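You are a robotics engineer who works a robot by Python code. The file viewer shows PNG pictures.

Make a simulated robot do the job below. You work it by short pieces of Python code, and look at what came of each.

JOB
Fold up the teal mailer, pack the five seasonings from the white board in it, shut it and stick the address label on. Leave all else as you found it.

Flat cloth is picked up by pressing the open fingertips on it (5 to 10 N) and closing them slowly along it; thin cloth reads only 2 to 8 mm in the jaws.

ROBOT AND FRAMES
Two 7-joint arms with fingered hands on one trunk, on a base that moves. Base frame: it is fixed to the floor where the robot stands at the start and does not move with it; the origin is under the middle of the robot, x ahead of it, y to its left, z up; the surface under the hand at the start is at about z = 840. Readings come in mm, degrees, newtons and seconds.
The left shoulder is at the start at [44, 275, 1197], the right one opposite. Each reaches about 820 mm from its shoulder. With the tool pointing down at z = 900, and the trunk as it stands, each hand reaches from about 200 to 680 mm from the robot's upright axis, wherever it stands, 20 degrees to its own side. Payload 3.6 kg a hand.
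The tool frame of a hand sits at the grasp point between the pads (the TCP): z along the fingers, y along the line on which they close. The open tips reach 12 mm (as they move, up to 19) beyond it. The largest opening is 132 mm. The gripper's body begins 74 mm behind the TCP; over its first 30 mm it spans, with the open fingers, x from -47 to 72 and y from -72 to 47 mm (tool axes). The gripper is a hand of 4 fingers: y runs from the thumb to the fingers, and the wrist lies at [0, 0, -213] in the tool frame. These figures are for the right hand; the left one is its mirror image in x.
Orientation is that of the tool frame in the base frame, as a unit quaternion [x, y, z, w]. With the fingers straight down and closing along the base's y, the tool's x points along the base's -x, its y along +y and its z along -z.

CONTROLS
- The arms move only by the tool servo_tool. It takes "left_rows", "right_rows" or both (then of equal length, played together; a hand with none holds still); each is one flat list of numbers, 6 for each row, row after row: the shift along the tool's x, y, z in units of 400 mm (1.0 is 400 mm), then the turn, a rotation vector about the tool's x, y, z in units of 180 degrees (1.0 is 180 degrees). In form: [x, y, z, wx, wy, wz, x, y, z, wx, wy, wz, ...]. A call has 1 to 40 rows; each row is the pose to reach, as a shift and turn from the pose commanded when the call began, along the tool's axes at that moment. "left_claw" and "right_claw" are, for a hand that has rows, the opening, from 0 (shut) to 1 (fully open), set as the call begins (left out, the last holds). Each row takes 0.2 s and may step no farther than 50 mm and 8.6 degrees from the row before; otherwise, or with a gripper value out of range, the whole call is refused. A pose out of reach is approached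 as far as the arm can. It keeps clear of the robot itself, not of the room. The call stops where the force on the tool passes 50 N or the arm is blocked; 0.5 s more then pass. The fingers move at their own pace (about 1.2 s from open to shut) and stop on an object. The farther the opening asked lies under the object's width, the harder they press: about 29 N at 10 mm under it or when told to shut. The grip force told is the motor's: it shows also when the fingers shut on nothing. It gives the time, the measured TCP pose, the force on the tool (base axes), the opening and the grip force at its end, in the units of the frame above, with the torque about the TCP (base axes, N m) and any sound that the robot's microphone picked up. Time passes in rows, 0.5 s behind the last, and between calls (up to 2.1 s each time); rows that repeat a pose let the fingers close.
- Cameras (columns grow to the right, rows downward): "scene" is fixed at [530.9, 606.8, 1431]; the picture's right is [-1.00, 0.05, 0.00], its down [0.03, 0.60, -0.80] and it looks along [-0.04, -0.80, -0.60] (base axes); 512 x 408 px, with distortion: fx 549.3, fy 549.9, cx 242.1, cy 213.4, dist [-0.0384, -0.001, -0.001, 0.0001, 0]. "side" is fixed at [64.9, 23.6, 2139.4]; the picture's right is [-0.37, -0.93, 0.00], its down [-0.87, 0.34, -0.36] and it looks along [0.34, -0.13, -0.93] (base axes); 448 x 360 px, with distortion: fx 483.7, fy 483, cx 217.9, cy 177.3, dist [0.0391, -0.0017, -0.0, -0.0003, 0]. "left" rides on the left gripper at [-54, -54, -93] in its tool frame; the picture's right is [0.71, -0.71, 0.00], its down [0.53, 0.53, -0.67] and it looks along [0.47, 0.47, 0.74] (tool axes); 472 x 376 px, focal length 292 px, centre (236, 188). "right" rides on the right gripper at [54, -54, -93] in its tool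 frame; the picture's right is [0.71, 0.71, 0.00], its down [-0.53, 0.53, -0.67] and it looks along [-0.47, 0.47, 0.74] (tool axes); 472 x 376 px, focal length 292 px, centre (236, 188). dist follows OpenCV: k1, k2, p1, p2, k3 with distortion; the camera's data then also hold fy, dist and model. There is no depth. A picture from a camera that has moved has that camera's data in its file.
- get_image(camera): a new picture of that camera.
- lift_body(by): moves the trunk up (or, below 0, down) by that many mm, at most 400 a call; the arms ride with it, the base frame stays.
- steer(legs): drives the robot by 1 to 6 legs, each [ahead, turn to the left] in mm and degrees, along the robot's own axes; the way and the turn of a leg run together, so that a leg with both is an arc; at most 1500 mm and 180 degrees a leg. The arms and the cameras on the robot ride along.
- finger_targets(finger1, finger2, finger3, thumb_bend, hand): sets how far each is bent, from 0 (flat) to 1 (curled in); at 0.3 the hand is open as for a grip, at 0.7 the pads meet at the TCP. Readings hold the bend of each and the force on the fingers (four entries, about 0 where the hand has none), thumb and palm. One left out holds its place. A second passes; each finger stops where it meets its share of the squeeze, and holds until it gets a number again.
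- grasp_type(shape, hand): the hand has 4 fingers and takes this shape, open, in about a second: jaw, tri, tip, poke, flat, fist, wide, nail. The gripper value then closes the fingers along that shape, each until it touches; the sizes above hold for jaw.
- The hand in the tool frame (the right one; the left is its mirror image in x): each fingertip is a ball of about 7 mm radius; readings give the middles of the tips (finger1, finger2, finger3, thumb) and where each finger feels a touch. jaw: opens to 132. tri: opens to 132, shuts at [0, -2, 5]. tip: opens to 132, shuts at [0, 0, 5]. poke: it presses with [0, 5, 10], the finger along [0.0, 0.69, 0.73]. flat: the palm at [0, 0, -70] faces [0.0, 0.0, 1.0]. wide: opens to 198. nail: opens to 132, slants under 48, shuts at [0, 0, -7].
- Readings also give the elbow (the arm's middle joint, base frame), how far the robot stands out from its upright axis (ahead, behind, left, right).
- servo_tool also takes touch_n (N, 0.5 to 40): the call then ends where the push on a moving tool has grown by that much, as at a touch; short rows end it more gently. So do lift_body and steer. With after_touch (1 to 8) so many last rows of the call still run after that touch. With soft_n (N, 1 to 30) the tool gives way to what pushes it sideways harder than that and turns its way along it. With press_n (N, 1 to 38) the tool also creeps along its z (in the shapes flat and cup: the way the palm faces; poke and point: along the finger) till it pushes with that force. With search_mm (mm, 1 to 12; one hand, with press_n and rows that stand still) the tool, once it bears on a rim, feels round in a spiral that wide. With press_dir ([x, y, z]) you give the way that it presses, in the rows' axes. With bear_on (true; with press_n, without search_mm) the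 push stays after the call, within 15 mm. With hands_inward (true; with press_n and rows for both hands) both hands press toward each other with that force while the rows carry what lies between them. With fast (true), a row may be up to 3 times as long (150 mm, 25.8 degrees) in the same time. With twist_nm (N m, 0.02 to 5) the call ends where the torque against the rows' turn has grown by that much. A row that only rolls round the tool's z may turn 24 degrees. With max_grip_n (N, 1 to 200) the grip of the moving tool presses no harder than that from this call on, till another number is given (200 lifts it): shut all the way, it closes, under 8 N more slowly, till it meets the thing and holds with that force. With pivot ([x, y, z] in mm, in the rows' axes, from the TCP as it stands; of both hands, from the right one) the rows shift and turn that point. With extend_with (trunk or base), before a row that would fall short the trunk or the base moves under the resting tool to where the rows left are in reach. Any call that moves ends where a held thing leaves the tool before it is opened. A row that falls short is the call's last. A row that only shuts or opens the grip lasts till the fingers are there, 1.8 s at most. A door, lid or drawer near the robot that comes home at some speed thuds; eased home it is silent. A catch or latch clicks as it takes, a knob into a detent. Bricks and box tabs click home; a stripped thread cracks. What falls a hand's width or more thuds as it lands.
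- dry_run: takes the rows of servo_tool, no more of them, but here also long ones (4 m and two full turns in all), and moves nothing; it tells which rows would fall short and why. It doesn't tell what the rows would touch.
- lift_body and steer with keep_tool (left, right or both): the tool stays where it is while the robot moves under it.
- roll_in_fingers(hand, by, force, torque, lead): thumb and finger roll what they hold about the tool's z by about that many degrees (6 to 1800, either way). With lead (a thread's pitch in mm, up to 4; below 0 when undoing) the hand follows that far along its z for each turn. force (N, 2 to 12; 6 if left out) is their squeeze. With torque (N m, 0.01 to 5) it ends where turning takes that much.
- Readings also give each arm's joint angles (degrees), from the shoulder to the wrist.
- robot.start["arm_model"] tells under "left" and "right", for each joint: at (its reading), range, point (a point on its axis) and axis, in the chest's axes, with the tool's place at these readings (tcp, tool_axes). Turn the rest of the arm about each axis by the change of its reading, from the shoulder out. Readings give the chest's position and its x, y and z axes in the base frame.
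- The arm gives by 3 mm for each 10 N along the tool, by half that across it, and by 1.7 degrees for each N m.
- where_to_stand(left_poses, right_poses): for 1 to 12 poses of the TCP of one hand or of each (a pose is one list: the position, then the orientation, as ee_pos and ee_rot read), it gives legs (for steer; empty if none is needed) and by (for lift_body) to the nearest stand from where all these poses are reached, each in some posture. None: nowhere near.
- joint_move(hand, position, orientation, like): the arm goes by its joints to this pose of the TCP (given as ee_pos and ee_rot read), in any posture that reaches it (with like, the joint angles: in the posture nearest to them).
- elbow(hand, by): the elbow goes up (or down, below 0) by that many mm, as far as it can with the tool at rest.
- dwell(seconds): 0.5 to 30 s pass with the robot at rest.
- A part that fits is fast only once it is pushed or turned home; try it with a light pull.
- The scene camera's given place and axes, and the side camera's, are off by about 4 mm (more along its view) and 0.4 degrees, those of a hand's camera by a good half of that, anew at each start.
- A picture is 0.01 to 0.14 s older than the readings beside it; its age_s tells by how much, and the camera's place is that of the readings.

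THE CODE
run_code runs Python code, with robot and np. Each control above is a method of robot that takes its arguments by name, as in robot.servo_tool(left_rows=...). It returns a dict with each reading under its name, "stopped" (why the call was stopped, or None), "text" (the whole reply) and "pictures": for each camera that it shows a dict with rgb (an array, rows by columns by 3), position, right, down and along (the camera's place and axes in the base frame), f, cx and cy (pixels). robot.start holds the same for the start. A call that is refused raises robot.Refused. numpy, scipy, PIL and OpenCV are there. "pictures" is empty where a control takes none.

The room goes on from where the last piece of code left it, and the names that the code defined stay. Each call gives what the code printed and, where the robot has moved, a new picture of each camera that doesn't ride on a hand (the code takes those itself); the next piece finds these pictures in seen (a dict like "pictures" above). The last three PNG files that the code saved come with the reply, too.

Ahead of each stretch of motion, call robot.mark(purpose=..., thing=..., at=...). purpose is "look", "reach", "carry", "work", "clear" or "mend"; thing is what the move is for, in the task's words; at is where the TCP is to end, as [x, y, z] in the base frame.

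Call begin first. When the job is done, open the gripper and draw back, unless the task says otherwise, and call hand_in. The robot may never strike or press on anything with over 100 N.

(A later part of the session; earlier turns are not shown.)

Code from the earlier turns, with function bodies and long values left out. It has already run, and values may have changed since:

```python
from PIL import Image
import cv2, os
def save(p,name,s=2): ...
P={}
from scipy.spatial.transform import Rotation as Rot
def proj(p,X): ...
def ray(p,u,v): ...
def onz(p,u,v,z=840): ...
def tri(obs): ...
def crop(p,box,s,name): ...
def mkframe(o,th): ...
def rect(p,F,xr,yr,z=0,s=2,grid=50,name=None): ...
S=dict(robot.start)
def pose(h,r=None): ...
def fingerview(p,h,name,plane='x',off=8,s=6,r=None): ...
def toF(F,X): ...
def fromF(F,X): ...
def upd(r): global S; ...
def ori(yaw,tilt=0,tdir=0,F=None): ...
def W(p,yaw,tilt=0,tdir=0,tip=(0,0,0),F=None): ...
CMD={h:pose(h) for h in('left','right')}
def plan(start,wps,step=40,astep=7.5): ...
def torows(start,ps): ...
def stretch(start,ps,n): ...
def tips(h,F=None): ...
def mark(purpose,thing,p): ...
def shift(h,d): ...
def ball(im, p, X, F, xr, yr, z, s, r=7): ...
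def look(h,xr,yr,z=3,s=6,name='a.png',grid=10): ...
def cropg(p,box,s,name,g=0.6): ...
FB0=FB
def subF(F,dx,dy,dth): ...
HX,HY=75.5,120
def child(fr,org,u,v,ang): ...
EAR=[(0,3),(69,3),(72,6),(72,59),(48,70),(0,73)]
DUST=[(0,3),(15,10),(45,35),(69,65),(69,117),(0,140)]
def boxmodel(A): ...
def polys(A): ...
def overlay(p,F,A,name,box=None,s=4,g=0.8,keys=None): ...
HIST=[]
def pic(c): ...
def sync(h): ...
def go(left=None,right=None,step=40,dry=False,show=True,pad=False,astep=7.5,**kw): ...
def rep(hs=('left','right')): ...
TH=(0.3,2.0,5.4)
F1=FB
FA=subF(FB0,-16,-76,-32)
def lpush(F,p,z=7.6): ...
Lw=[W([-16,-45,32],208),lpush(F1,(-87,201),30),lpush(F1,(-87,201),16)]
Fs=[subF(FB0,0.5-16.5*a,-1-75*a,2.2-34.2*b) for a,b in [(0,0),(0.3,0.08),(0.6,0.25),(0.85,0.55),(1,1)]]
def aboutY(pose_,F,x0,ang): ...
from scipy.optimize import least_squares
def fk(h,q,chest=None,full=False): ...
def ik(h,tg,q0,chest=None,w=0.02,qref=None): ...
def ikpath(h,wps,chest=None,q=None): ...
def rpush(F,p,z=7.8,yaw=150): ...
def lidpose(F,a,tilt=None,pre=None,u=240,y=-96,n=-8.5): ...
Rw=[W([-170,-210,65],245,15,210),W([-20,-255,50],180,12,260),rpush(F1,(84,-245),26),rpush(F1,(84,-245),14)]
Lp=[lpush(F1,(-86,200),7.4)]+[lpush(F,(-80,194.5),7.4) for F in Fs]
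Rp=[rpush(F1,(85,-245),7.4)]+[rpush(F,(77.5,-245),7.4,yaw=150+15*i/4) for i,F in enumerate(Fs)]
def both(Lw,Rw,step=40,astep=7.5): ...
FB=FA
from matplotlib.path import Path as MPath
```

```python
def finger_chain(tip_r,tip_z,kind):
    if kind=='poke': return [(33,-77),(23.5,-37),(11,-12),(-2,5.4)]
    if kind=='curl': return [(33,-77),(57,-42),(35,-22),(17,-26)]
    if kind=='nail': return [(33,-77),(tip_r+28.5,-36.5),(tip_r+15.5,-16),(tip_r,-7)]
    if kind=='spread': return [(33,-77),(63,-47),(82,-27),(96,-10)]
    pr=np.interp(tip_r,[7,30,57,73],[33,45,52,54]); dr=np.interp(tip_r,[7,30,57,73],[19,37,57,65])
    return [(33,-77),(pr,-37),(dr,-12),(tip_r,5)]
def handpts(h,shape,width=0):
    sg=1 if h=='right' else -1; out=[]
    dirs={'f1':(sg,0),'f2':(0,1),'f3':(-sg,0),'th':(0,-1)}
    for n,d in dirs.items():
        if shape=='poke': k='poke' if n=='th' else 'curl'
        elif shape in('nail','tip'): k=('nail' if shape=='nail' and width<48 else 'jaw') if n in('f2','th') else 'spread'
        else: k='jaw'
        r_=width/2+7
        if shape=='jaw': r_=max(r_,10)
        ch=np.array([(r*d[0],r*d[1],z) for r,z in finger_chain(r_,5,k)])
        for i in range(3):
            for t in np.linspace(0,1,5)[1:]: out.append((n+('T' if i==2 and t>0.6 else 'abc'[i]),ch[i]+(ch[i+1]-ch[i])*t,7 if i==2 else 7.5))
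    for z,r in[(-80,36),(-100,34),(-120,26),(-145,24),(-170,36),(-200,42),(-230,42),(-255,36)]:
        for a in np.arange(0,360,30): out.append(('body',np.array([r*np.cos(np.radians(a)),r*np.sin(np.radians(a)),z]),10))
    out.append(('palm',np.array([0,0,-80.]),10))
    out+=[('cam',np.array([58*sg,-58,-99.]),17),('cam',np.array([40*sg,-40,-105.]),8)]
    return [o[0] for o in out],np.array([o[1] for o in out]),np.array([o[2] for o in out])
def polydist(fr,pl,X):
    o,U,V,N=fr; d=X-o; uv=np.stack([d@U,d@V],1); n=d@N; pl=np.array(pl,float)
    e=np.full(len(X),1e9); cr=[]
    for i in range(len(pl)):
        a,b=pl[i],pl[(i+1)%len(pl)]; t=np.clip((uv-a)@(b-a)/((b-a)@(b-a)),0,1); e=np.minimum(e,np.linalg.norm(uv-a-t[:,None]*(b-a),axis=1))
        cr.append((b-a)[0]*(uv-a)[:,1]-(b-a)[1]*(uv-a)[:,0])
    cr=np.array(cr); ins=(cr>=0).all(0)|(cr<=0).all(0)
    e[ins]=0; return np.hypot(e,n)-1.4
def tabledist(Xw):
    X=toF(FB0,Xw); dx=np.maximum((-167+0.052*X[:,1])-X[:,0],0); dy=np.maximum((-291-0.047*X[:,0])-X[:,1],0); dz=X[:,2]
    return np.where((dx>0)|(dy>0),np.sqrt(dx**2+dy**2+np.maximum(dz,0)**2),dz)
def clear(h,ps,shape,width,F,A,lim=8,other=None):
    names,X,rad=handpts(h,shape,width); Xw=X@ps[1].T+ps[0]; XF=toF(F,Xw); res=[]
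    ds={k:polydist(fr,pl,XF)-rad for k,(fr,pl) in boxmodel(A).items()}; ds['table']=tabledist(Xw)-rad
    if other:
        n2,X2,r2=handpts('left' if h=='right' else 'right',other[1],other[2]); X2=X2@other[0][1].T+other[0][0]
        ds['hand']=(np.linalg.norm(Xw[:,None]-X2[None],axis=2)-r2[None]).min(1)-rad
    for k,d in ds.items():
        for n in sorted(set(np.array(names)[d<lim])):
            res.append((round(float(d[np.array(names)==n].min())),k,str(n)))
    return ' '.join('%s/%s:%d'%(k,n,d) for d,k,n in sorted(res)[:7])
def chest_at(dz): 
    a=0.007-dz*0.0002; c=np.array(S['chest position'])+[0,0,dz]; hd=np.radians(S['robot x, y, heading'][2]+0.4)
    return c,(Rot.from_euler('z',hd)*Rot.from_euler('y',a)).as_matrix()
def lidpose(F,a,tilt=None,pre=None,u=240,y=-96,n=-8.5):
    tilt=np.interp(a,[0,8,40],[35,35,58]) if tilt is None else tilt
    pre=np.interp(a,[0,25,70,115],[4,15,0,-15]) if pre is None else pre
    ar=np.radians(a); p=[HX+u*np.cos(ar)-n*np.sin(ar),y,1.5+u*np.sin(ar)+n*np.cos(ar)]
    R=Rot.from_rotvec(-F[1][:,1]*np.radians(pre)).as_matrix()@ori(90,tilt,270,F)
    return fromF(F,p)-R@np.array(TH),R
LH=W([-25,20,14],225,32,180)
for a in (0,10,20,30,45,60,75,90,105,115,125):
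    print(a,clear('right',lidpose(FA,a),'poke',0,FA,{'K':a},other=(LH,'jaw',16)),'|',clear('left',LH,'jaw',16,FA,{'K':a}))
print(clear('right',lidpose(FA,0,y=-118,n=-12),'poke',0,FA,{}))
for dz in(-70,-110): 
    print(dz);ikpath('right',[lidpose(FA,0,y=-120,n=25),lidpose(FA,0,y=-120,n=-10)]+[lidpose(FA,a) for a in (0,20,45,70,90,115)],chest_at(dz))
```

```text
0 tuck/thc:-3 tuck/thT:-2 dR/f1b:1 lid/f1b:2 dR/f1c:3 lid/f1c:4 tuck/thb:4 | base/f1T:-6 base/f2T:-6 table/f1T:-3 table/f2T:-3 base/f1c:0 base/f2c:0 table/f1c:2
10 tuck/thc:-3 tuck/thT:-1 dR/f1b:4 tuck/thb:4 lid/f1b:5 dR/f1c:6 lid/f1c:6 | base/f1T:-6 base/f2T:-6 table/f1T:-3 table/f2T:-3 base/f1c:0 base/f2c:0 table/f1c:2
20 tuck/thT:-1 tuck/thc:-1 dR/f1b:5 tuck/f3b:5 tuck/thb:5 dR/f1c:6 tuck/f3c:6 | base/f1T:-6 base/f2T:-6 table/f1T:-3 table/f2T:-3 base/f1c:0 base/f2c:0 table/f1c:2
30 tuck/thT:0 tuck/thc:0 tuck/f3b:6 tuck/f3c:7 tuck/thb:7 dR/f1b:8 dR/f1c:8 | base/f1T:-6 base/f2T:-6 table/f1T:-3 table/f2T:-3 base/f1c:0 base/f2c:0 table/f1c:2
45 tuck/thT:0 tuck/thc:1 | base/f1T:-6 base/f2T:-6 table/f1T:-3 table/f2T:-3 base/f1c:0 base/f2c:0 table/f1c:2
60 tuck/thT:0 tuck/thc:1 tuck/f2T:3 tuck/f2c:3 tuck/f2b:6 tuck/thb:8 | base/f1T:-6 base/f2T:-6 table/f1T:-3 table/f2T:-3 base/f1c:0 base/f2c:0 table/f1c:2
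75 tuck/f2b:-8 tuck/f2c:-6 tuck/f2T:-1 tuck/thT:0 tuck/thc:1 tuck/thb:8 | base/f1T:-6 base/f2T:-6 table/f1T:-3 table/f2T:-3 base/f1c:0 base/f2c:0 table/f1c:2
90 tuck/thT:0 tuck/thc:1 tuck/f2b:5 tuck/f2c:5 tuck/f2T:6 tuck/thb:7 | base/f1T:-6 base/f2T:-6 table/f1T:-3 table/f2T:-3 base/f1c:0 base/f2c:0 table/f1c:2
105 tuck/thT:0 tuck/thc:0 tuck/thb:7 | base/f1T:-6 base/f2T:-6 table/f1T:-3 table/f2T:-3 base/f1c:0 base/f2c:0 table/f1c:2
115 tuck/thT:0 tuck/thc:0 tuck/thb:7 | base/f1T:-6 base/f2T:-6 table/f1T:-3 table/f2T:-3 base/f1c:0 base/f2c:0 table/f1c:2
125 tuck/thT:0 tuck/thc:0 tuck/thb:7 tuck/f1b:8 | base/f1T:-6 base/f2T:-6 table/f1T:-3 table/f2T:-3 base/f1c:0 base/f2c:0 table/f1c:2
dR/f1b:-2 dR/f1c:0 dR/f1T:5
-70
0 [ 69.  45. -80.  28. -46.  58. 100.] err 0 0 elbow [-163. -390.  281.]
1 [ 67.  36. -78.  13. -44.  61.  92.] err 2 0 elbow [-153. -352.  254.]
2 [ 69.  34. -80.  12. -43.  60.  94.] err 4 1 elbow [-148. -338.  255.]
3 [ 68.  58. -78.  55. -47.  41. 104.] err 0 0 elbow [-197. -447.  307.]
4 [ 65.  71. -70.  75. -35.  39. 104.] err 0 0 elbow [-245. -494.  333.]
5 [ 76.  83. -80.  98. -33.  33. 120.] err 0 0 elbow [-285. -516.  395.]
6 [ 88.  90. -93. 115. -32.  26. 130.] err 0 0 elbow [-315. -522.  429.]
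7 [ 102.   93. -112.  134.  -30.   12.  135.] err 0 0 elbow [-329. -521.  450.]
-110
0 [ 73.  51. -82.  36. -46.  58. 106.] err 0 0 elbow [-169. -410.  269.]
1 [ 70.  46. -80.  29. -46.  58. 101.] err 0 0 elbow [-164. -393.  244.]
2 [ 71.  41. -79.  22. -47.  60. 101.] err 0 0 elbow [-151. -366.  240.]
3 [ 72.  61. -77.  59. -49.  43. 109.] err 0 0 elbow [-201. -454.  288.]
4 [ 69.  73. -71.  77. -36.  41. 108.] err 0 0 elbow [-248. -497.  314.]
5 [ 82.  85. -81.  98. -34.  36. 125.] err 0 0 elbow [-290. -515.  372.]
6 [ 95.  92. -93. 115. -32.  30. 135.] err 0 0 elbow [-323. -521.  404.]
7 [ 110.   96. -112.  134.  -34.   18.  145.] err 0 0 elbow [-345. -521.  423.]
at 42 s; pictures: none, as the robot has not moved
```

```python
def lidpose(F,a,y=None,n=None):
    tilt=np.interp(a,[0,5,20,50],[28,28,50,78]); yw=np.interp(a,[0,50,115],[0,0,22]); u=np.interp(a,[0,5,40],[244,244,264])
    pre=np.interp(a,[0,20,50,115],[0,10,15,15])
    y=np.interp(a,[0,30],[-98,-94]) if y is None else y
    n=-8.5 if n is None else n
    ar=np.radians(a); p=[HX+u*np.cos(ar)-n*np.sin(ar),y,1.5+u*np.sin(ar)+n*np.cos(ar)]
    R=Rot.from_euler('z',yw,degrees=True).as_matrix()@Rot.from_rotvec(-F[1][:,1]*np.radians(pre)).as_matrix()@ori(90,tilt,270,F)
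    return fromF(F,p)-R@np.array(TH),R
LH=W([-25,20,20],225,32,180)
for a in (0,5,10,20,30,40,50,60,70,80,90,105,115,125):
    print(a,clear('right',lidpose(FA,a),'poke',0,FA,{'K':a},lim=12,other=(LH,'jaw',16)))
print(clear('right',lidpose(FA,0,y=-116,n=-11),'poke',0,FA,{},lim=12))
for dz in(-120,): 
    print(dz);ikpath('right',[lidpose(FA,0,y=-120,n=25),lidpose(FA,0,y=-120,n=-10)]+[lidpose(FA,a) for a in (0,5,20,45,70,90,115)],chest_at(dz))
    ikpath('left',[LH],chest_at(dz))
```

```text
0 tuck/thc:-3 tuck/thT:-2 tuck/thb:5 dR/f1b:6 lid/f1b:6 dR/f1c:7 lid/f1c:8
5 tuck/thc:-3 tuck/thT:-2 tuck/thb:4 dR/f1b:7 lid/f1b:7 tuck/f3b:7 tuck/f3c:8
10 tuck/thT:-2 tuck/thc:-2 tuck/thb:5 dR/f1b:7 lid/f1b:7 tuck/f3b:7 tuck/f3c:7
20 tuck/thT:0 tuck/thc:0 dR/f1b:6 lid/f1b:6 tuck/thb:6 lid/f1c:7 tuck/f3T:8
30 tuck/thT:0 tuck/thc:1 tuck/thb:7 lid/f1b:9 tuck/f3T:10 dR/f1b:11 lid/f1c:11
40 tuck/thT:0 tuck/thc:3 tuck/thb:9 tuck/f2T:11
50 tuck/thT:0 tuck/thc:4 tuck/thb:10 tuck/f2T:11 dR/cam:12
60 tuck/thT:0 tuck/thc:4 tuck/thb:10 tuck/f2T:11
70 tuck/thT:0 tuck/thc:4 tuck/thb:10 tuck/f2T:11 tuck/f2c:11
80 tuck/thT:0 tuck/thc:4 tuck/thb:9 tuck/f2T:12 tuck/f2b:12 tuck/f2c:12
90 tuck/thT:0 tuck/thc:4 tuck/thb:9
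105 tuck/thT:0 tuck/thc:3 tuck/thb:8
115 tuck/thT:0 tuck/thc:3 tuck/thb:7
125 tuck/thT:0 tuck/thc:2 tuck/thb:5
dR/f1b:3 dR/f1c:5 tuck/thT:8 dR/f1T:11
-120
0 [ 78.  39. -83.  13. -50.  72. 104.] err 1 0 elbow [-139. -348.  258.]
1 [ 75.  37. -83.  12. -49.  69. 102.] err 4 1 elbow [-141. -343.  238.]
2 [ 76.  35. -84.  12. -49.  68. 103.] err 6 2 elbow [-137. -332.  239.]
3 [ 78.  37. -83.  14. -51.  68. 105.] err 1 0 elbow [-136. -337.  251.]
4 [ 69.  58. -70.  49. -43.  51. 101.] err 0 0 elbow [-194. -444.  263.]
5 [ 57.  68. -53.  70. -27.  44.  89.] err 0 0 elbow [-250. -495.  256.]
6 [ 54.  80. -48.  92. -20.  40.  90.] err 0 0 elbow [-295. -525.  286.]
7 [ 51.  87. -46. 109. -15.  35.  90.] err 0 0 elbow [-327. -538.  310.]
8 [ 44.  90. -42. 128. -14.  29.  86.] err 0 0 elbow [-349. -546.  309.]
0 [  87.   19.  -87.   99. -128.   66.  121.] err 0 0 elbow [-113.  295.  270.]
at 42 s; pictures: none, as the robot has not moved
```

```python
q0=[70,40,-80,30,-48,60,120]
for yaw,tilt,td,u in [(50,32,230,246),(45,35,225,246),(45,35,235,250),(40,35,225,250),(35,38,215,252),(35,35,215,246),(30,40,210,255),(45,40,225,252)]:
    ps=W([HX+u,-98,-7],yaw,tilt,td,tip=TH,F=FA); ps2=W([HX+u-4,-115,-8],yaw,tilt,td,tip=TH,F=FA)
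    q,e,a=ik('right',ps,q0)
    print(yaw,tilt,td,u,np.round(q),round(e,1),'|',clear('right',ps,'poke',0,FA,{},lim=9),'|',clear('right',ps2,'poke',0,FA,{},lim=6))
```

```text
50 32 230 246 [  69.   37. -107.   34.  -45.   26.  153.] 0.1 | tuck/thc:-3 tuck/thT:-2 tuck/thb:1 lid/thb:2 dR/thb:5 lid/f1b:5 lid/thc:5 | lid/f1b:4 dR/f1b:5 dR/f1c:5 lid/f1c:5
45 35 225 246 [  74.   37. -125.   42.  -26.   15.  154.] 0.1 | tuck/thc:-3 tuck/thT:-2 lid/thb:-1 tuck/thb:0 dR/thb:2 dR/tha:3 lid/f1b:4 | dR/thb:2 dR/tha:3 lid/f1b:3 lid/f1c:4 dR/f1b:5 dR/f1c:5 dR/f1T:6
45 35 235 250 [ 65.  37. -98.  30. -41.  29. 148.] 0.0 | tuck/thc:-3 tuck/thT:-2 tuck/thb:1 lid/thb:4 dR/tha:7 dR/thb:7 lid/f1b:7 | 
40 35 225 250 [  74.   36. -125.   39.  -24.   16.  157.] 0.1 | tuck/thc:-3 tuck/thT:-2 tuck/thb:-1 lid/thb:0 dR/thb:3 dR/tha:4 lid/f1b:6 | dR/tha:4 dR/thb:4 lid/f1b:5 lid/f1c:6
35 38 215 252 [  80.   32. -144.   46.    1.    4.  151.] 0.1 | tuck/thc:-3 tuck/thb:-2 lid/thb:-1 tuck/thT:-1 dR/thb:0 dR/tha:1 lid/f1b:3 | dR/tha:0 dR/thb:1 lid/f1b:2 lid/f1c:3 dR/f1T:5 dR/f1c:5 lid/f1T:5
35 35 215 246 [  81.   32. -144.   46.  -15.    7.  167.] 0.1 | lid/thb:-5 tuck/thc:-4 tuck/thb:-3 dR/thb:-2 tuck/thT:-2 lid/thc:2 dR/tha:3 | dR/thb:-1 dR/tha:2 lid/f1b:3 lid/f1c:4 dR/f1T:6 lid/f1T:6
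30 40 210 255 [  80.   31. -144.   48.   59.   -3.   98.] 0.3 | lid/thb:-3 tuck/thb:-3 tuck/thc:-3 dR/tha:-1 dR/thb:-1 tuck/thT:-1 lid/f1b:2 | dR/tha:-1 dR/thb:0 lid/f1b:1 lid/f1c:3 tuck/f1b:3 lid/f1T:4 tuck/f1c:4
45 40 225 252 [  72.   39. -122.   43.  -19.    9.  144.] 0.0 | tuck/thc:-2 tuck/thT:-1 tuck/thb:1 lid/f1b:2 dR/tha:3 lid/thb:3 dR/thb:4 | lid/f1b:1 dR/f1b:3 dR/f1c:3 lid/f1c:3 dR/f1T:4 dR/tha:4 dR/thb:5
at 42 s; pictures: none, as the robot has not moved
```

```python
def lidpose(F,a,y=None,n=None,du=0):
    tilt=np.interp(a,[0,4,20,50],[33,33,50,78]); u=np.interp(a,[0,5,40],[250,250,264])+du
    yaw=np.interp(a,[0,4,22,50,115],[48,48,80,90,112]); td=np.interp(a,[0,4,22,50,115],[236,236,256,270,292])
    y=np.interp(a,[0,30],[-98,-94]) if y is None else y
    n=-8.5 if n is None else n
    ar=np.radians(a); p=[HX+u*np.cos(ar)-n*np.sin(ar),y,1.5+u*np.sin(ar)+n*np.cos(ar)]
    return W(p,yaw,tilt,td,tip=TH,F=F)
for a in (0,4,10,15,20,30,40,50,60,70,80,90,105,115):
    print(a,clear('right',lidpose(FA,a),'poke',0,FA,{'K':a},lim=11,other=(LH,'jaw',16)))
Rw=[W([90,-246,30],160,14,270,tip=TH),W([215,-190,40],95,25,255,tip=TH),lidpose(FA,0,y=-120,n=18,du=-3),lidpose(FA,0,y=-118,n=-10,du=-3)]
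arc=[lidpose(FA,0,n=-10)]+[lidpose(FA,a) for a in (4,10,15,22,30,40,50,60,70,80,90,100,110,115)]
ikpath('right',Rw+arc)
Lw=[(CMD['left'][0]+[0,0,15],CMD['left'][1]),W([-25,20,38],225,30,180),W([-25,20,25],225,32,180)]
go(left=Lw,right=Rw,dry=True); go(right=Rw+arc,dry=True)
```

```text
0 tuck/thc:-3 tuck/thT:-2 tuck/thb:1 lid/thb:5 lid/f1b:7 lid/f1c:8 dR/thb:9
4 tuck/thc:-4 tuck/thT:-2 tuck/thb:1 lid/thb:5 lid/thc:9 dR/thb:10 lid/f1b:10
10 tuck/thc:-3 tuck/thT:-2 tuck/thb:2 lid/f1b:10 lid/f1c:11 tuck/f1T:11 tuck/f1c:11
15 tuck/thc:-2 tuck/thT:-1 tuck/thb:4 lid/f1b:11 lid/f1c:11 tuck/f1T:11 tuck/f1b:11
20 tuck/thT:-1 tuck/thc:-1 tuck/thb:5 lid/f1b:10 lid/f1c:10 tuck/f1b:11 tuck/f1c:11
30 tuck/thT:0 tuck/thc:0 tuck/thb:6
40 tuck/thT:0 tuck/thc:2 tuck/thb:7 tuck/f2T:10
50 tuck/thT:0 tuck/thc:3 tuck/thb:9 tuck/f2T:11
60 tuck/thT:0 tuck/thc:3 tuck/thb:8 tuck/f2T:11 tuck/f2c:11
70 tuck/thT:0 tuck/thc:3 tuck/thb:8
80 tuck/thT:0 tuck/thc:3 tuck/thb:8
90 tuck/thT:0 tuck/thc:3 tuck/thb:7
105 tuck/thT:0 tuck/thc:2 tuck/thb:6
115 tuck/thT:0 tuck/thc:2 tuck/thb:5
0 [  74.   78. -109.  108.  -91.   35.   93.] err 0 0 elbow [-267. -509.  436.]
1 [ 64.  68. -90.  80. -73.  36. 131.] err 0 0 elbow [-240. -489.  385.]
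2 [  70.   45. -104.   43.  -42.   27.  152.] err 0 0 elbow [-166. -393.  347.]
3 [  67.   40. -104.   33.  -37.   29.  144.] err 0 0 elbow [-164. -373.  319.]
4 [  66.   34. -102.   24.  -36.   33.  143.] err 0 0 elbow [-157. -344.  305.]
5 [  70.   38. -107.   33.  -35.   30.  147.] err 0 0 elbow [-155. -361.  331.]
6 [ 68.  44. -98.  40. -33.  29. 130.] err 0 0 elbow [-168. -392.  339.]
7 [ 65.  48. -89.  42. -32.  32. 115.] err 0 0 elbow [-179. -410.  337.]
8 [ 61.  50. -78.  41. -28.  40.  97.] err 0 0 elbow [-190. -422.  331.]
9 [ 58.  54. -71.  47. -24.  42.  91.] err 0 0 elbow [-205. -442.  332.]
10 [ 54.  57. -63.  53. -19.  46.  85.] err 0 0 elbow [-224. -461.  329.]
11 [ 49.  60. -57.  60. -13.  50.  80.] err 0 0 elbow [-244. -476.  321.]
12 [ 48.  66. -57.  73. -12.  46.  83.] err 0 0 elbow [-264. -497.  341.]
13 [ 47.  71. -57.  84. -11.  43.  84.] err 0 0 elbow [-282. -513.  357.]
14 [ 46.  76. -56.  94. -11.  40.  84.] err 0 0 elbow [-298. -524.  370.]
15 [ 44.  79. -56. 103. -10.  38.  84.] err 0 0 elbow [-312. -531.  379.]
16 [ 42.  81. -56. 111. -10.  35.  82.] err 0 0 elbow [-323. -536.  382.]
17 [ 39.  81. -56. 117. -11.  32.  80.] err 0 0 elbow [-329. -538.  378.]
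18 [ 38.  80. -57. 120. -12.  31.  79.] err 0 0 elbow [-331. -538.  373.]
18 rows every row is in reach []
45 rows every row is in reach []
at 42 s; pictures: scene, side
```

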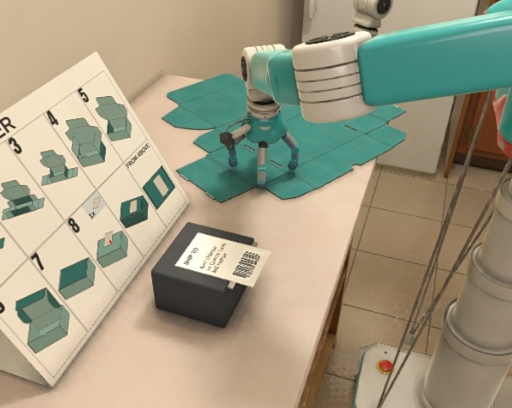

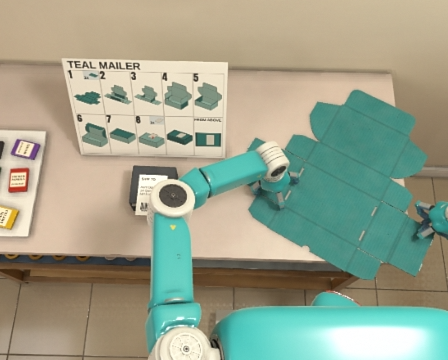

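```python
Lw=[(shift('left',[-4,4,20])[0],CMD['left'][1]),W([-25,20,38],225,30,180),W([-25,20,22],225,32,180)]
mark('reach','lid of the mailer, to raise the back wall',Rw[-1][0])
r=go(left=Lw,right=Rw[:3],pad=True,astep=8.3,left_claw=0.13)
def pdir(h,d=(0,0,-1)): return [float(x) for x in CMD[h][1].T@(FB[1]@np.array(d,float))]
mark('work','hold the base of the mailer down',CMD['left'][0])
r=go(left=[CMD['left']]*3,press_n=12,press_dir=pdir('left'),bear_on=True)
look('right',(260,400),(-190,-40),name='a.png')
```

```text
t 45.8 stopped None
left tcpB [-25.4  19.5  21.1] F_B [-0.6 -0.  -0.8] w 17.3 ff [0.1, 0.0, 0.0, 0.0, 0.1, 0.1] err [-0.4 -0.5 -0.9] roterr [ 0.1  0.4 -0.2]
   tips [[-30.8, 30.0, 11.5], [-32.0, 9.0, 10.5], [-13.9, 8.8, 22.1], [-14.3, 30.6, 22.5]] q [72.9, 12.2, -93.1, 87.1, -141.2, 58.9, 121.2]
right tcpB [ 320.5 -120.6   22.1] F_B [-0.2  0.1 -0.3] w 0.0 ff [0.1, 0.0, 0.0, 0.0, 0.2, 0.1] err [ 0.5  3.2 -0.8] roterr [0.1 0.1 0. ]
   tips [[298.3, -120.6, 46.1], [323.6, -121.4, 54.7], [326.6, -145.1, 43.0], [321.7, -118.8, 18.8]] q [72.0, 44.4, -110.2, 43.0, -34.6, 26.0, 148.4]
t 46.9 stopped None
left tcpB [-26.2  17.8  17.5] F_B [-0.2  0.8 12.3] w 17.6 ff [5.5, 6.3, 0.1, 0.0, 0.0, 0.0] err [-0.9  0.1  3.2] roterr [0. 0. 0.]
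   tips [[-30.9, 26.7, 9.6], [-32.3, 9.1, 9.5], [-14.7, 7.0, 18.6], [-15.2, 28.8, 19.0]] q [72.3, 11.8, -93.3, 86.2, -141.9, 58.3, 120.9]
  >> left_touch: [[-12.7, 4.0, 10.0], [-3.9, 14.1, 8.5], -, -]
at 47 s; pictures: scene, side, a.png
```

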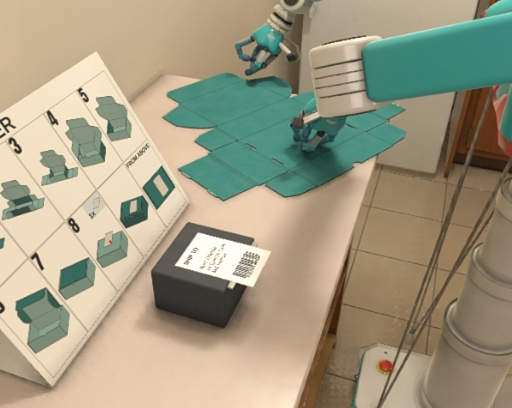

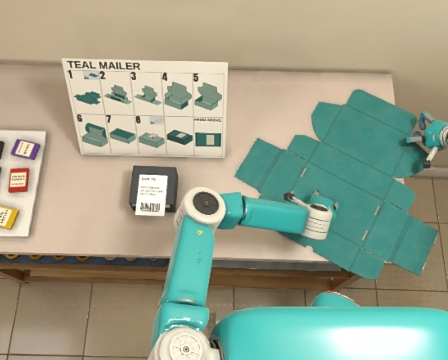

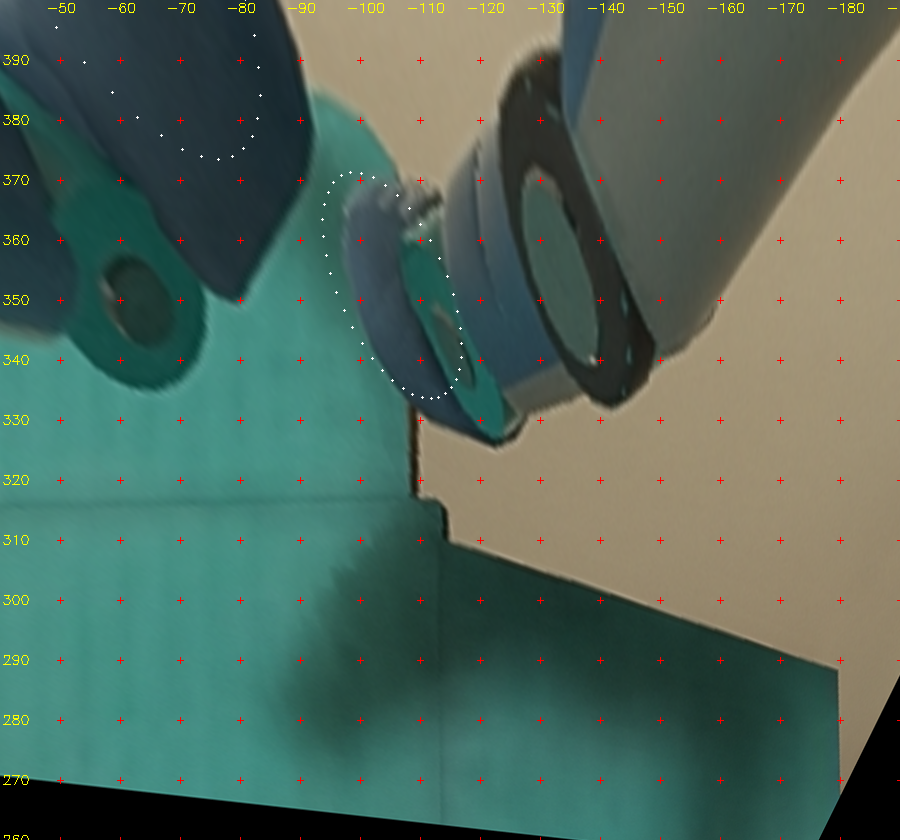

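```python
overlay(pic('side'),FA,{},'a.png',(210,70,448,290),5)
overlay(pic('scene'),FA,{},'b.png',(130,30,420,230),5)
overlay(P['right'],FA,{},'c.png',None,2); print(toF(FA,P['right']['position']))
```

```text
[ 219.5 -163.4   75.2]
at 47 s; pictures: a.png, b.png, c.png
```

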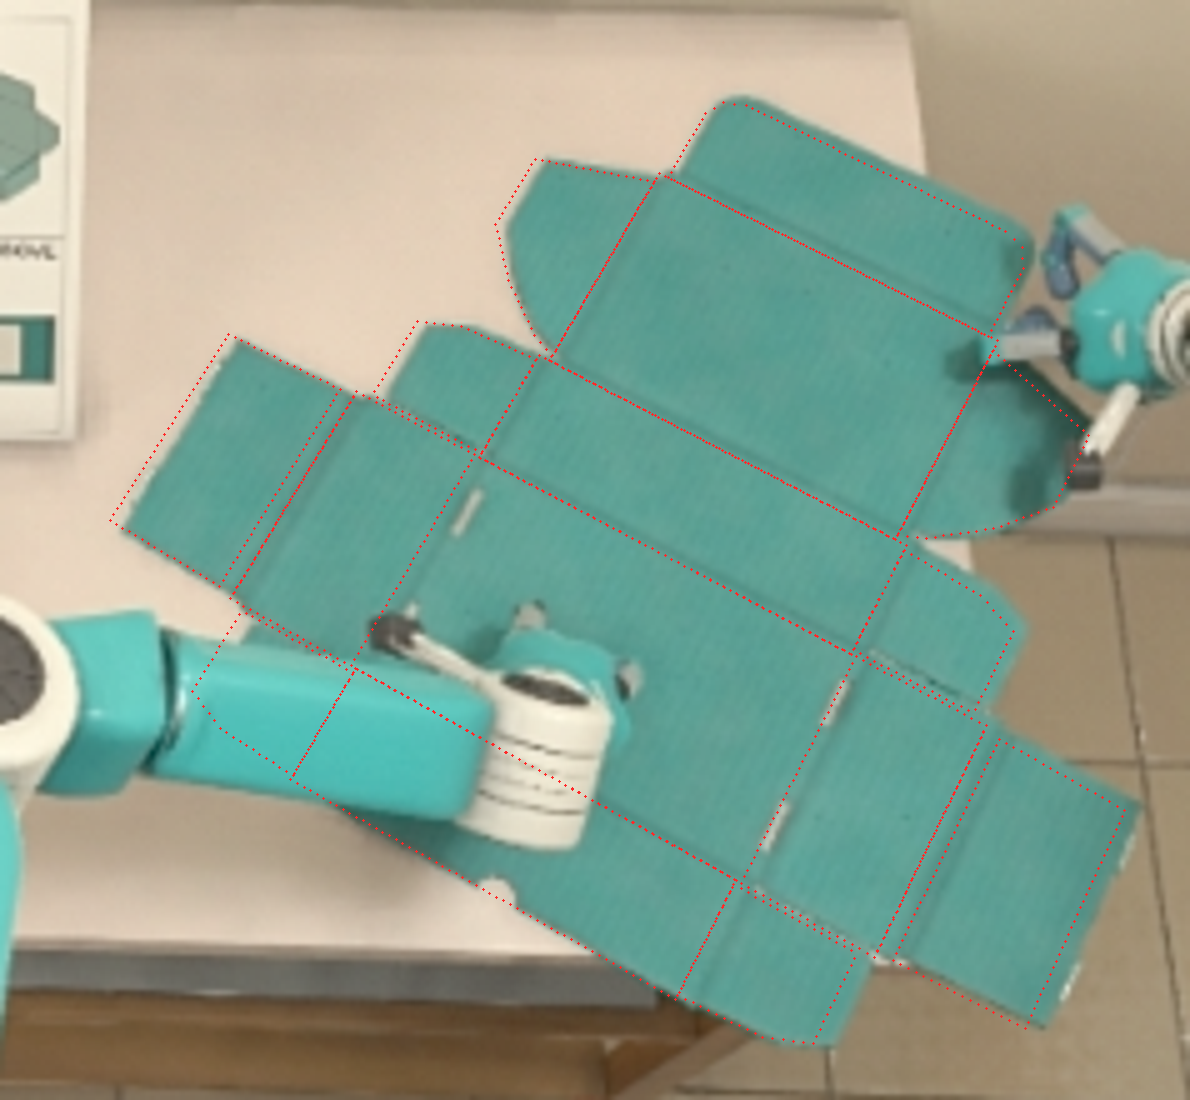

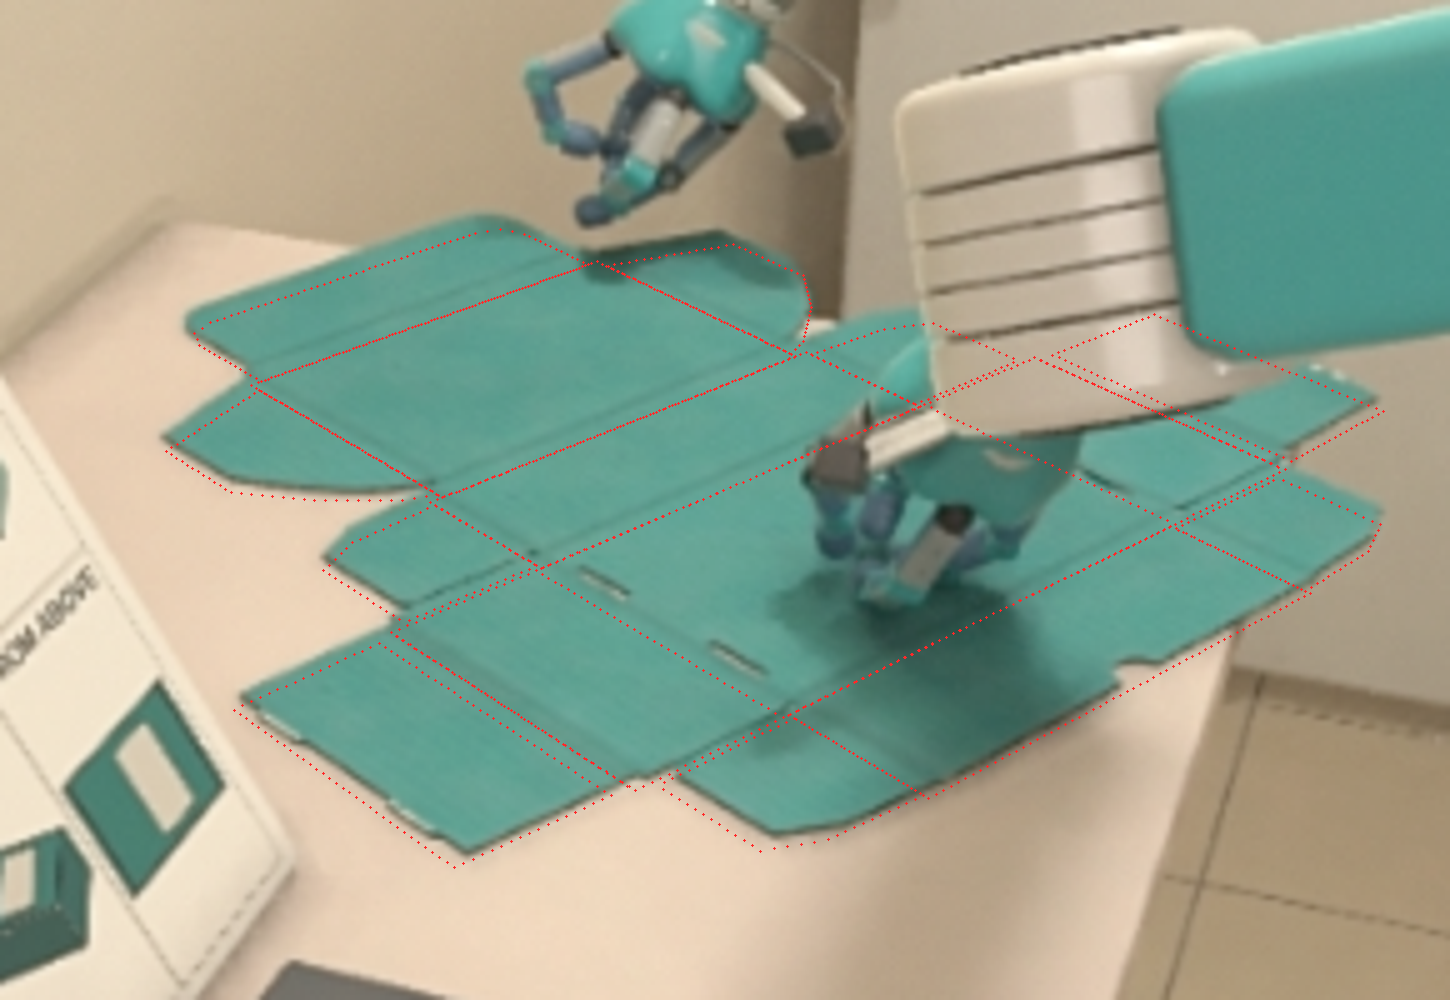

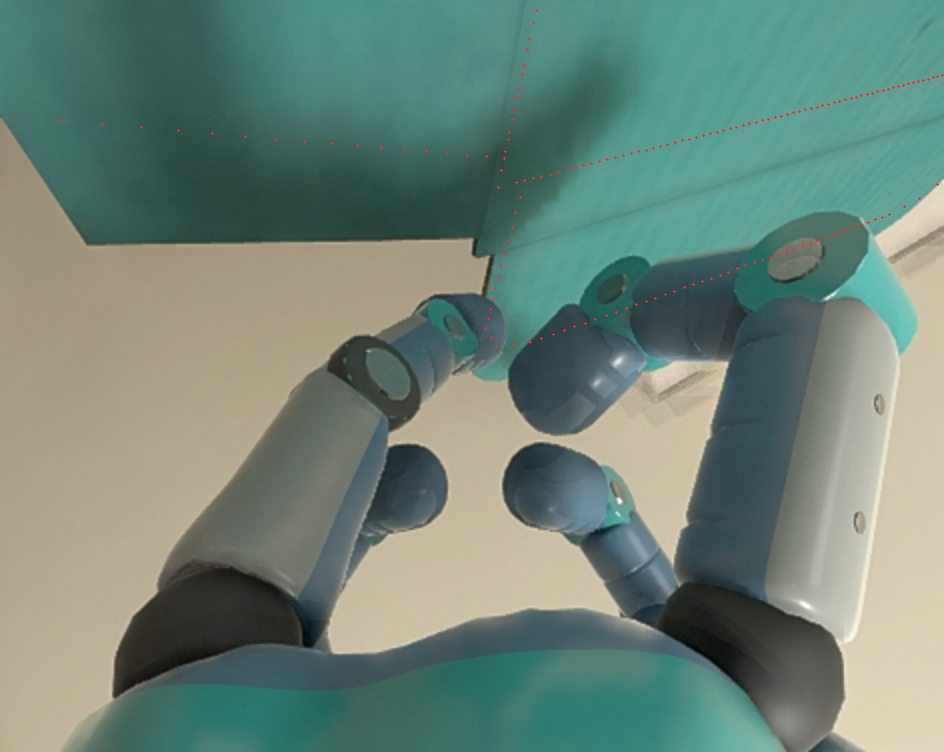

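```python
pic('left')
for i,(t,c,p,ps,F) in enumerate(HIST): print(i,t,c,toF(FB0,p['position']))
from scipy.ndimage import map_coordinates
def outline(D):
    lc,tc,te,ee,se,ie,de=D['lc'],D['tc'],D['te'],D['ee'],D['se'],D['ie'],D['de']; hx=D['hx']; fe=D['fe']; tw=D['tw']
    half=[((-fe,15),(-fe,115)),((-fe+19,ee),(-hx-8,ee)),((-hx+3.8,ie-68),(-hx+5.7,ie-4)),((-66,ie),(-58,ie)),((-20,ie),(20,ie)),((58,ie),(66,ie)),((hx-5.7,ie-4),(hx-3.8,ie-68)),((hx+8,ee),(lc-20,ee)),((lc+70,de),(lc+112,de)),((tc-D['d0']-20,de-9),(tc-D['d0']-3,119)),((tc+4,tw),(te-22,tw)),((te,80),(te,0))]
    segs=half+[((b[0],-b[1]),(a[0],-a[1])) for a,b in half]
    pts=[];nrm=[]
    for k,(a,b) in enumerate(segs):
        a=np.array(a,float);b=np.array(b,float); n=NS[k%len(half)]; d=(b-a)/np.linalg.norm(b-a)
        for t in np.linspace(0,1,n): pts.append(a+(b-a)*t); nrm.append([-d[1],d[0]])
    return np.array(pts),np.array(nrm)
NS=[14,7,9,2,6,2,9,7,6,8,7,10]
D0=dict(hx=75.5,fe=151,lc=152,tc=301,te=371,ee=189,se=198,ie=281,de=179,tw=104,d0=7)
pts,nrm=outline(D0); print(pts[:3],nrm[:3])
rect(HIST[0][2],F1,(-180,400),(-300,300),z=2.7,s=2,grid=20,name='a.png');
```

```text
0 31.1 side [-436.8  248.3 1299.4]
1 31.1 scene [-205.8  958.2  591. ]
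2 32.7 right [-232.8  -72.5  148.7]
3 32.7 scene [-205.8  958.2  591. ]
4 37.1 left [-67.2 243.7 113.9]
5 37.1 right [ 119.1 -334.1   95.1]
6 42.3 side [-436.8  248.3 1299.4]
7 42.3 scene [-205.8  958.2  591. ]
8 42.3 right [ -90.  -419.1   88.9]
9 46.9 right [  83.6 -330.9   75.2]
10 46.9 side [-436.8  248.3 1299.4]
11 46.9 scene [-205.8  958.2  591. ]
12 46.9 left [-30.3  43.3  96.8]
[[-151.    15. ]
 [-151.    22.7]
 [-151.    30.4]] [[-1.  0.]
 [-1.  0.]
 [-1.  0.]]
at 47 s; pictures: a.png
```

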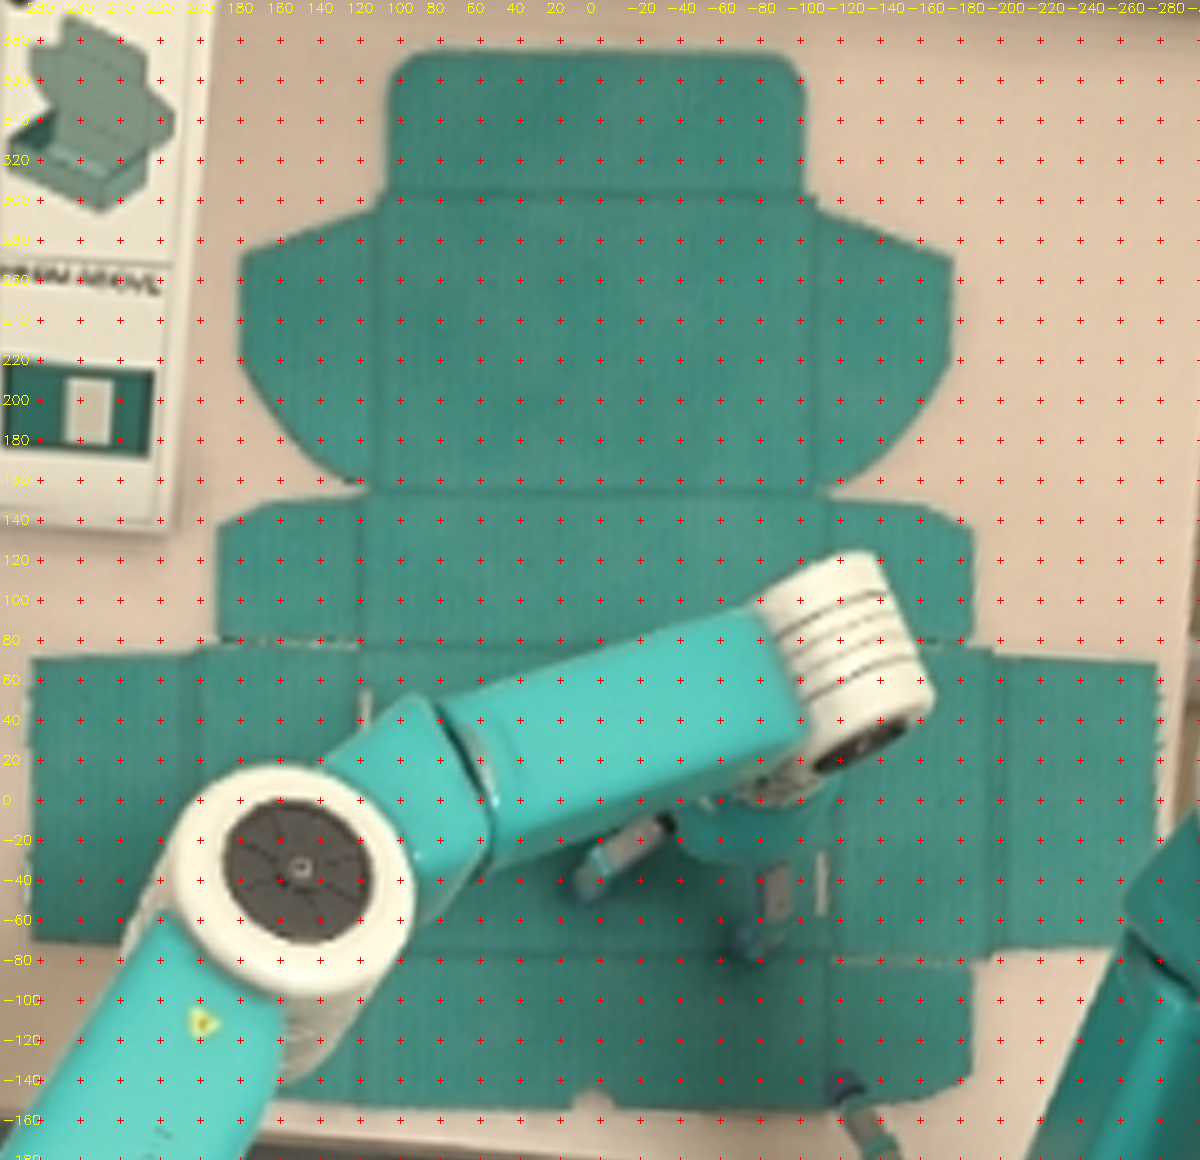

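```python
def corr(p,c6):
    """camera with its mount corrected; c6 = shift (mm) and turn (deg) in the camera's own axes"""
    C=np.stack([p['right'],p['down'],p['along']],1); C2=C@Rot.from_rotvec(np.radians(c6[3:])).as_matrix()
    q=dict(p); q['position']=p['position']+C@c6[:3]; q['right'],q['down'],q['along']=C2.T; return q
def sil(p,F,D):
    pts,nrm=outline(D); cam=toF(F,p['position']); facing=((cam[:2]-pts)*nrm).sum(1)>0
    return np.c_[pts,np.where(facing,0,2.7)],np.c_[nrm,np.zeros(len(pts))]
def detect(p,F,D,rng):
    X,N=sil(p,F,D); rgb=np.asarray(p['rgb']).astype(float); H,Wd=rgb.shape[:2]; out=[]
    for i,(x,n) in enumerate(zip(X,N)):
        s=np.arange(-rng-5,rng+5.01,0.25); Q=fromF(F,x+s[:,None]*n)
        if (((Q-p['position'])@p['along'])<30).any(): continue
        uv=proj(p,Q)
        if uv.min()<3 or uv[:,0].max()>Wd-4 or uv[:,1].max()>H-4: continue
        v=np.stack([map_coordinates(rgb[...,k],[uv[:,1]-0.5,uv[:,0]-0.5],order=1) for k in range(3)],1)
        a,b=v[:6].mean(0),v[-6:].mean(0)
        if not(a[1]-a[0]>25 and a[1]>a[2] and a[1]<185 and b[0]>b[1]+4 and b[0]>a[0]+45): continue
        thr=(a[0]+b[0])/2; k=np.where((v[:-1,0]<thr)&(v[1:,0]>=thr))[0]
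        if len(k)!=1: continue
        k=k[0]; f=(thr-v[k,0])/(v[k+1,0]-v[k,0]); out.append((i,uv[k]+f*(uv[k+1]-uv[k])))
    return out
CAMS=['side','scene','left','right']; grp=[0,0,0,0,0,0,1,1,1,2,2,2,2]
Fi=[F1,FA,subF(FA,5,-7,0.8)]; DK=['fe','tc','te','ee','ie','de','tw','hx']
def unpack(x):
    cs={c:x[6*i:6*i+6] for i,c in enumerate(CAMS)}; Fs_=[subF(Fi[i],*x[24+3*i:27+3*i]) for i in range(3)]
    D=dict(D0); D.update({k:D0[k]+x[33+i] for i,k in enumerate(DK)}); return cs,Fs_,D
x=np.zeros(33+len(DK))
for it,rng in enumerate([9,6,4]):
    cs,Fs_,D=unpack(x); obs=[detect(corr(HIST[j][2],cs[HIST[j][1]]),Fs_[grp[j]],D,rng) for j in range(13)]
    def res(x,split=False):
        cs,Fs_,D=unpack(x); out=[]
        for j,o in enumerate(obs):
            if not o: out.append(np.zeros(0)); continue
            p=corr(HIST[j][2],cs[HIST[j][1]]); F=Fs_[grp[j]]; X,N=sil(p,F,D); idx=[a for a,b in o]; uv=np.array([b for a,b in o])
            a=proj(p,fromF(F,X[idx])); T=np.cross(N[idx],[0,0,1.]); t=proj(p,fromF(F,X[idx]+T))-a; t/=np.linalg.norm(t,axis=1)[:,None]; nn=np.stack([t[:,1],-t[:,0]],1)
            sc=np.abs(((proj(p,fromF(F,X[idx]+N[idx]))-a)*nn).sum(1))
            out.append(((uv-a)*nn).sum(1)/np.hypot(0.5,1.2*sc)*0.5)
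        if split: return out
        sig=np.r_[[3,3,5,.3,.3,.3]*2,[2,2,3,.2,.2,.2]*2,[30,30,5]*3,[3]*len(DK)]
        return np.r_[np.concatenate(out),x/sig]
    x=least_squares(res,x,loss='soft_l1',f_scale=1.0).x
    print([len(o) for o in obs],[round(float(np.sqrt(np.mean(r**2))),2) if len(r) else None for r in res(x,True)])
cs,Fs_,D=unpack(x); np.set_printoptions(precision=2); print(cs,D,x[24:33]); np.set_printoptions(precision=1)
```

```text
[155, 113, 3, 113, 5, 13, 136, 111, 1, 10, 145, 126, 12] [0.14, 0.47, 0.07, 0.47, 0.23, 0.27, 0.29, 0.39, 1.82, 0.54, 0.39, 0.34, 0.13]
[156, 110, 3, 110, 5, 20, 135, 133, 1, 10, 145, 142, 8] [0.11, 0.21, 0.11, 0.21, 0.21, 0.39, 0.18, 0.22, 0.59, 0.43, 0.26, 0.19, 0.28]
[156, 108, 4, 112, 3, 22, 136, 130, 1, 10, 150, 139, 6] [0.09, 0.18, 0.18, 0.17, 0.26, 0.36, 0.16, 0.13, 0.42, 0.42, 0.21, 0.13, 0.21]
{'side': array([ 0.42, -0.7 , -0.98,  0.11,  0.07, -0.13]), 'scene': array([-0.28, -0.42,  3.26, -0.05,  0.06, -0.13]), 'left': array([ 0.5 ,  1.6 ,  0.62, -0.04,  0.03,  0.  ]), 'right': array([ 0.68, -1.44, -6.  , -0.09, -0.16, -0.04])} {'hx': np.float64(77.20898413423302), 'fe': np.float64(154.47227316000973), 'lc': 152, 'tc': np.float64(304.4775429929437), 'te': np.float64(376.0788347323519), 'ee': np.float64(189.93600467056024), 'se': 198, 'ie': np.float64(281.85571376284196), 'de': np.float64(178.52504171186473), 'tw': np.float64(105.06943726442779), 'd0': 7} [ 1.6  -0.91 -0.12  2.68 -1.31  0.28  2.16 -0.96  0.03]
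at 47 s; pictures: none, as the robot has not moved
```

```python
CC=dict(cs); Dm=D
def pic(c):
    raw=robot.get_image(camera=c)['pictures'][c]; HIST.append((S['time'],c,raw,pose(c) if c in('left','right') else None,FB)); P[c]=corr(raw,CC[c]); return P[c]
HX=76.5
def boxmodel(A):
    g=lambda k:A.get(k,0); M={}
    base=(np.array([0,0,1.4]),np.array([1.,0,0]),np.array([0,1.,0]),np.array([0,0,1.]))
    M['base']=(base,[(-HX,-HY),(HX,-HY),(HX,HY),(-HX,HY)])
    for n,sx,L in(('F',-1,77),('K',1,77.5)):
        w=child(base,(sx*HX,0),(sx,0),(0,1),g(n)); M[n]=(w,[(0,-117),(L,-117),(L,117),(0,117)])
        for m,sy in(('L',1),('R',-1)):
            M['e'+n+m]=(child(w,(0,sy*117),(0,sy),(1,0),g('e'+n+m)),EAR)
    lid=child(M['K'][0],(77.5,0),(1,0),(0,1),g('lid')); M['lid']=(lid,[(0,-110),(149.5,-110),(149.5,110),(0,110)])
    M['tuck']=(child(lid,(149.5,0),(1,0),(0,1),g('tuck')),[(0,-104.5),(53,-104.5),(66,-98),(71.5,-85),(71.5,85),(66,98),(53,104.5),(0,104.5)])
    for m,sy in(('L',1),('R',-1)):
        M['d'+m]=(child(lid,(0,sy*110),(0,sy),(1,0),g('d'+m)),DUST)
        s=child(base,(0,sy*HY),(0,sy),(1,0),g('s'+m)); M['s'+m]=(s,[(0,-76.5),(78.5,-76.5),(78.5,76.5),(0,76.5)])
        r_=child(s,(78.5,0),(1,0),(0,1),g('r'+m)); M['r'+m]=(r_,[(0,-73),(8.5,-73),(8.5,73),(0,73)])
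        M['i'+m]=(child(r_,(8.5,0),(1,0),(0,1),g('i'+m)),[(0,-73),(74,-70.5),(74,70.5),(0,73)])
    return M
EAR=[(0,3),(69,3),(72.5,6),(72.5,59),(48,71),(0,74)]; DUST=[(0,3),(15,10),(45,35),(68.5,65),(68.5,118),(0,142.5)]
FA=Fs_[2]; FB=FA
look('right',(260,400),(-190,-40),name='a.png')
def withballs(c,name,A={},s=2,box=None):
    overlay(P[c],FB,A,name,box,s); im=np.array(Image.open(name)); box=box or (0,0,0,0)
    for h in('left','right'):
      for t in tips(h):
        X=fromF(FB,t); d=X-P[c]['position']
        if d@P[c]['along']<20: continue
        d/=np.linalg.norm(d); e1=np.cross(d,[0,0,1.]); e1/=np.linalg.norm(e1); e2=np.cross(d,e1)
        for a in np.linspace(0,2*np.pi,30):
            q=(proj(P[c],X+7.5*(np.cos(a)*e1+np.sin(a)*e2))-box[:2])*s; cv2.circle(im,(int(q[0]),int(q[1])),1,(255,255,0),-1)
    Image.fromarray(im).save(name)
withballs('right','b.png'); pic('left'); withballs('left','c.png'); rep()
```

```text
t 46.9 stopped None
left tcpB [-33.   26.2  17.5] F_B [-0.2  0.8 12.3] w 17.6 ff [5.5, 6.3, 0.1, 0.0, 0.0, 0.0] err [-0.9  0.1  3.2] roterr [0. 0. 0.]
   tips [[-37.5, 35.1, 9.6], [-39.2, 17.6, 9.5], [-21.7, 15.3, 18.6], [-21.8, 37.1, 19.0]] q [72.3, 11.8, -93.3, 86.2, -141.9, 58.3, 120.9]
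right tcpB [ 311.2 -117.4   22.3] F_B [-0.4 -0.2  0. ] w 0.0 ff [0.0, 0.0, 0.0, 0.1, 0.0, 0.0] err [ 0.2  3.  -0.6] roterr [ 0.3 -0.1  0. ]
   tips [[288.9, -117.1, 46.2], [314.3, -118.3, 54.9], [316.9, -142.1, 43.2], [312.5, -115.6, 19.0]] q [71.9, 44.3, -110.1, 42.8, -34.7, 26.0, 148.2]
  >> left_touch: [[-12.7, 4.0, 10.0], [-3.9, 14.1, 8.5], -, -]
at 47 s; pictures: a.png, b.png, c.png
```

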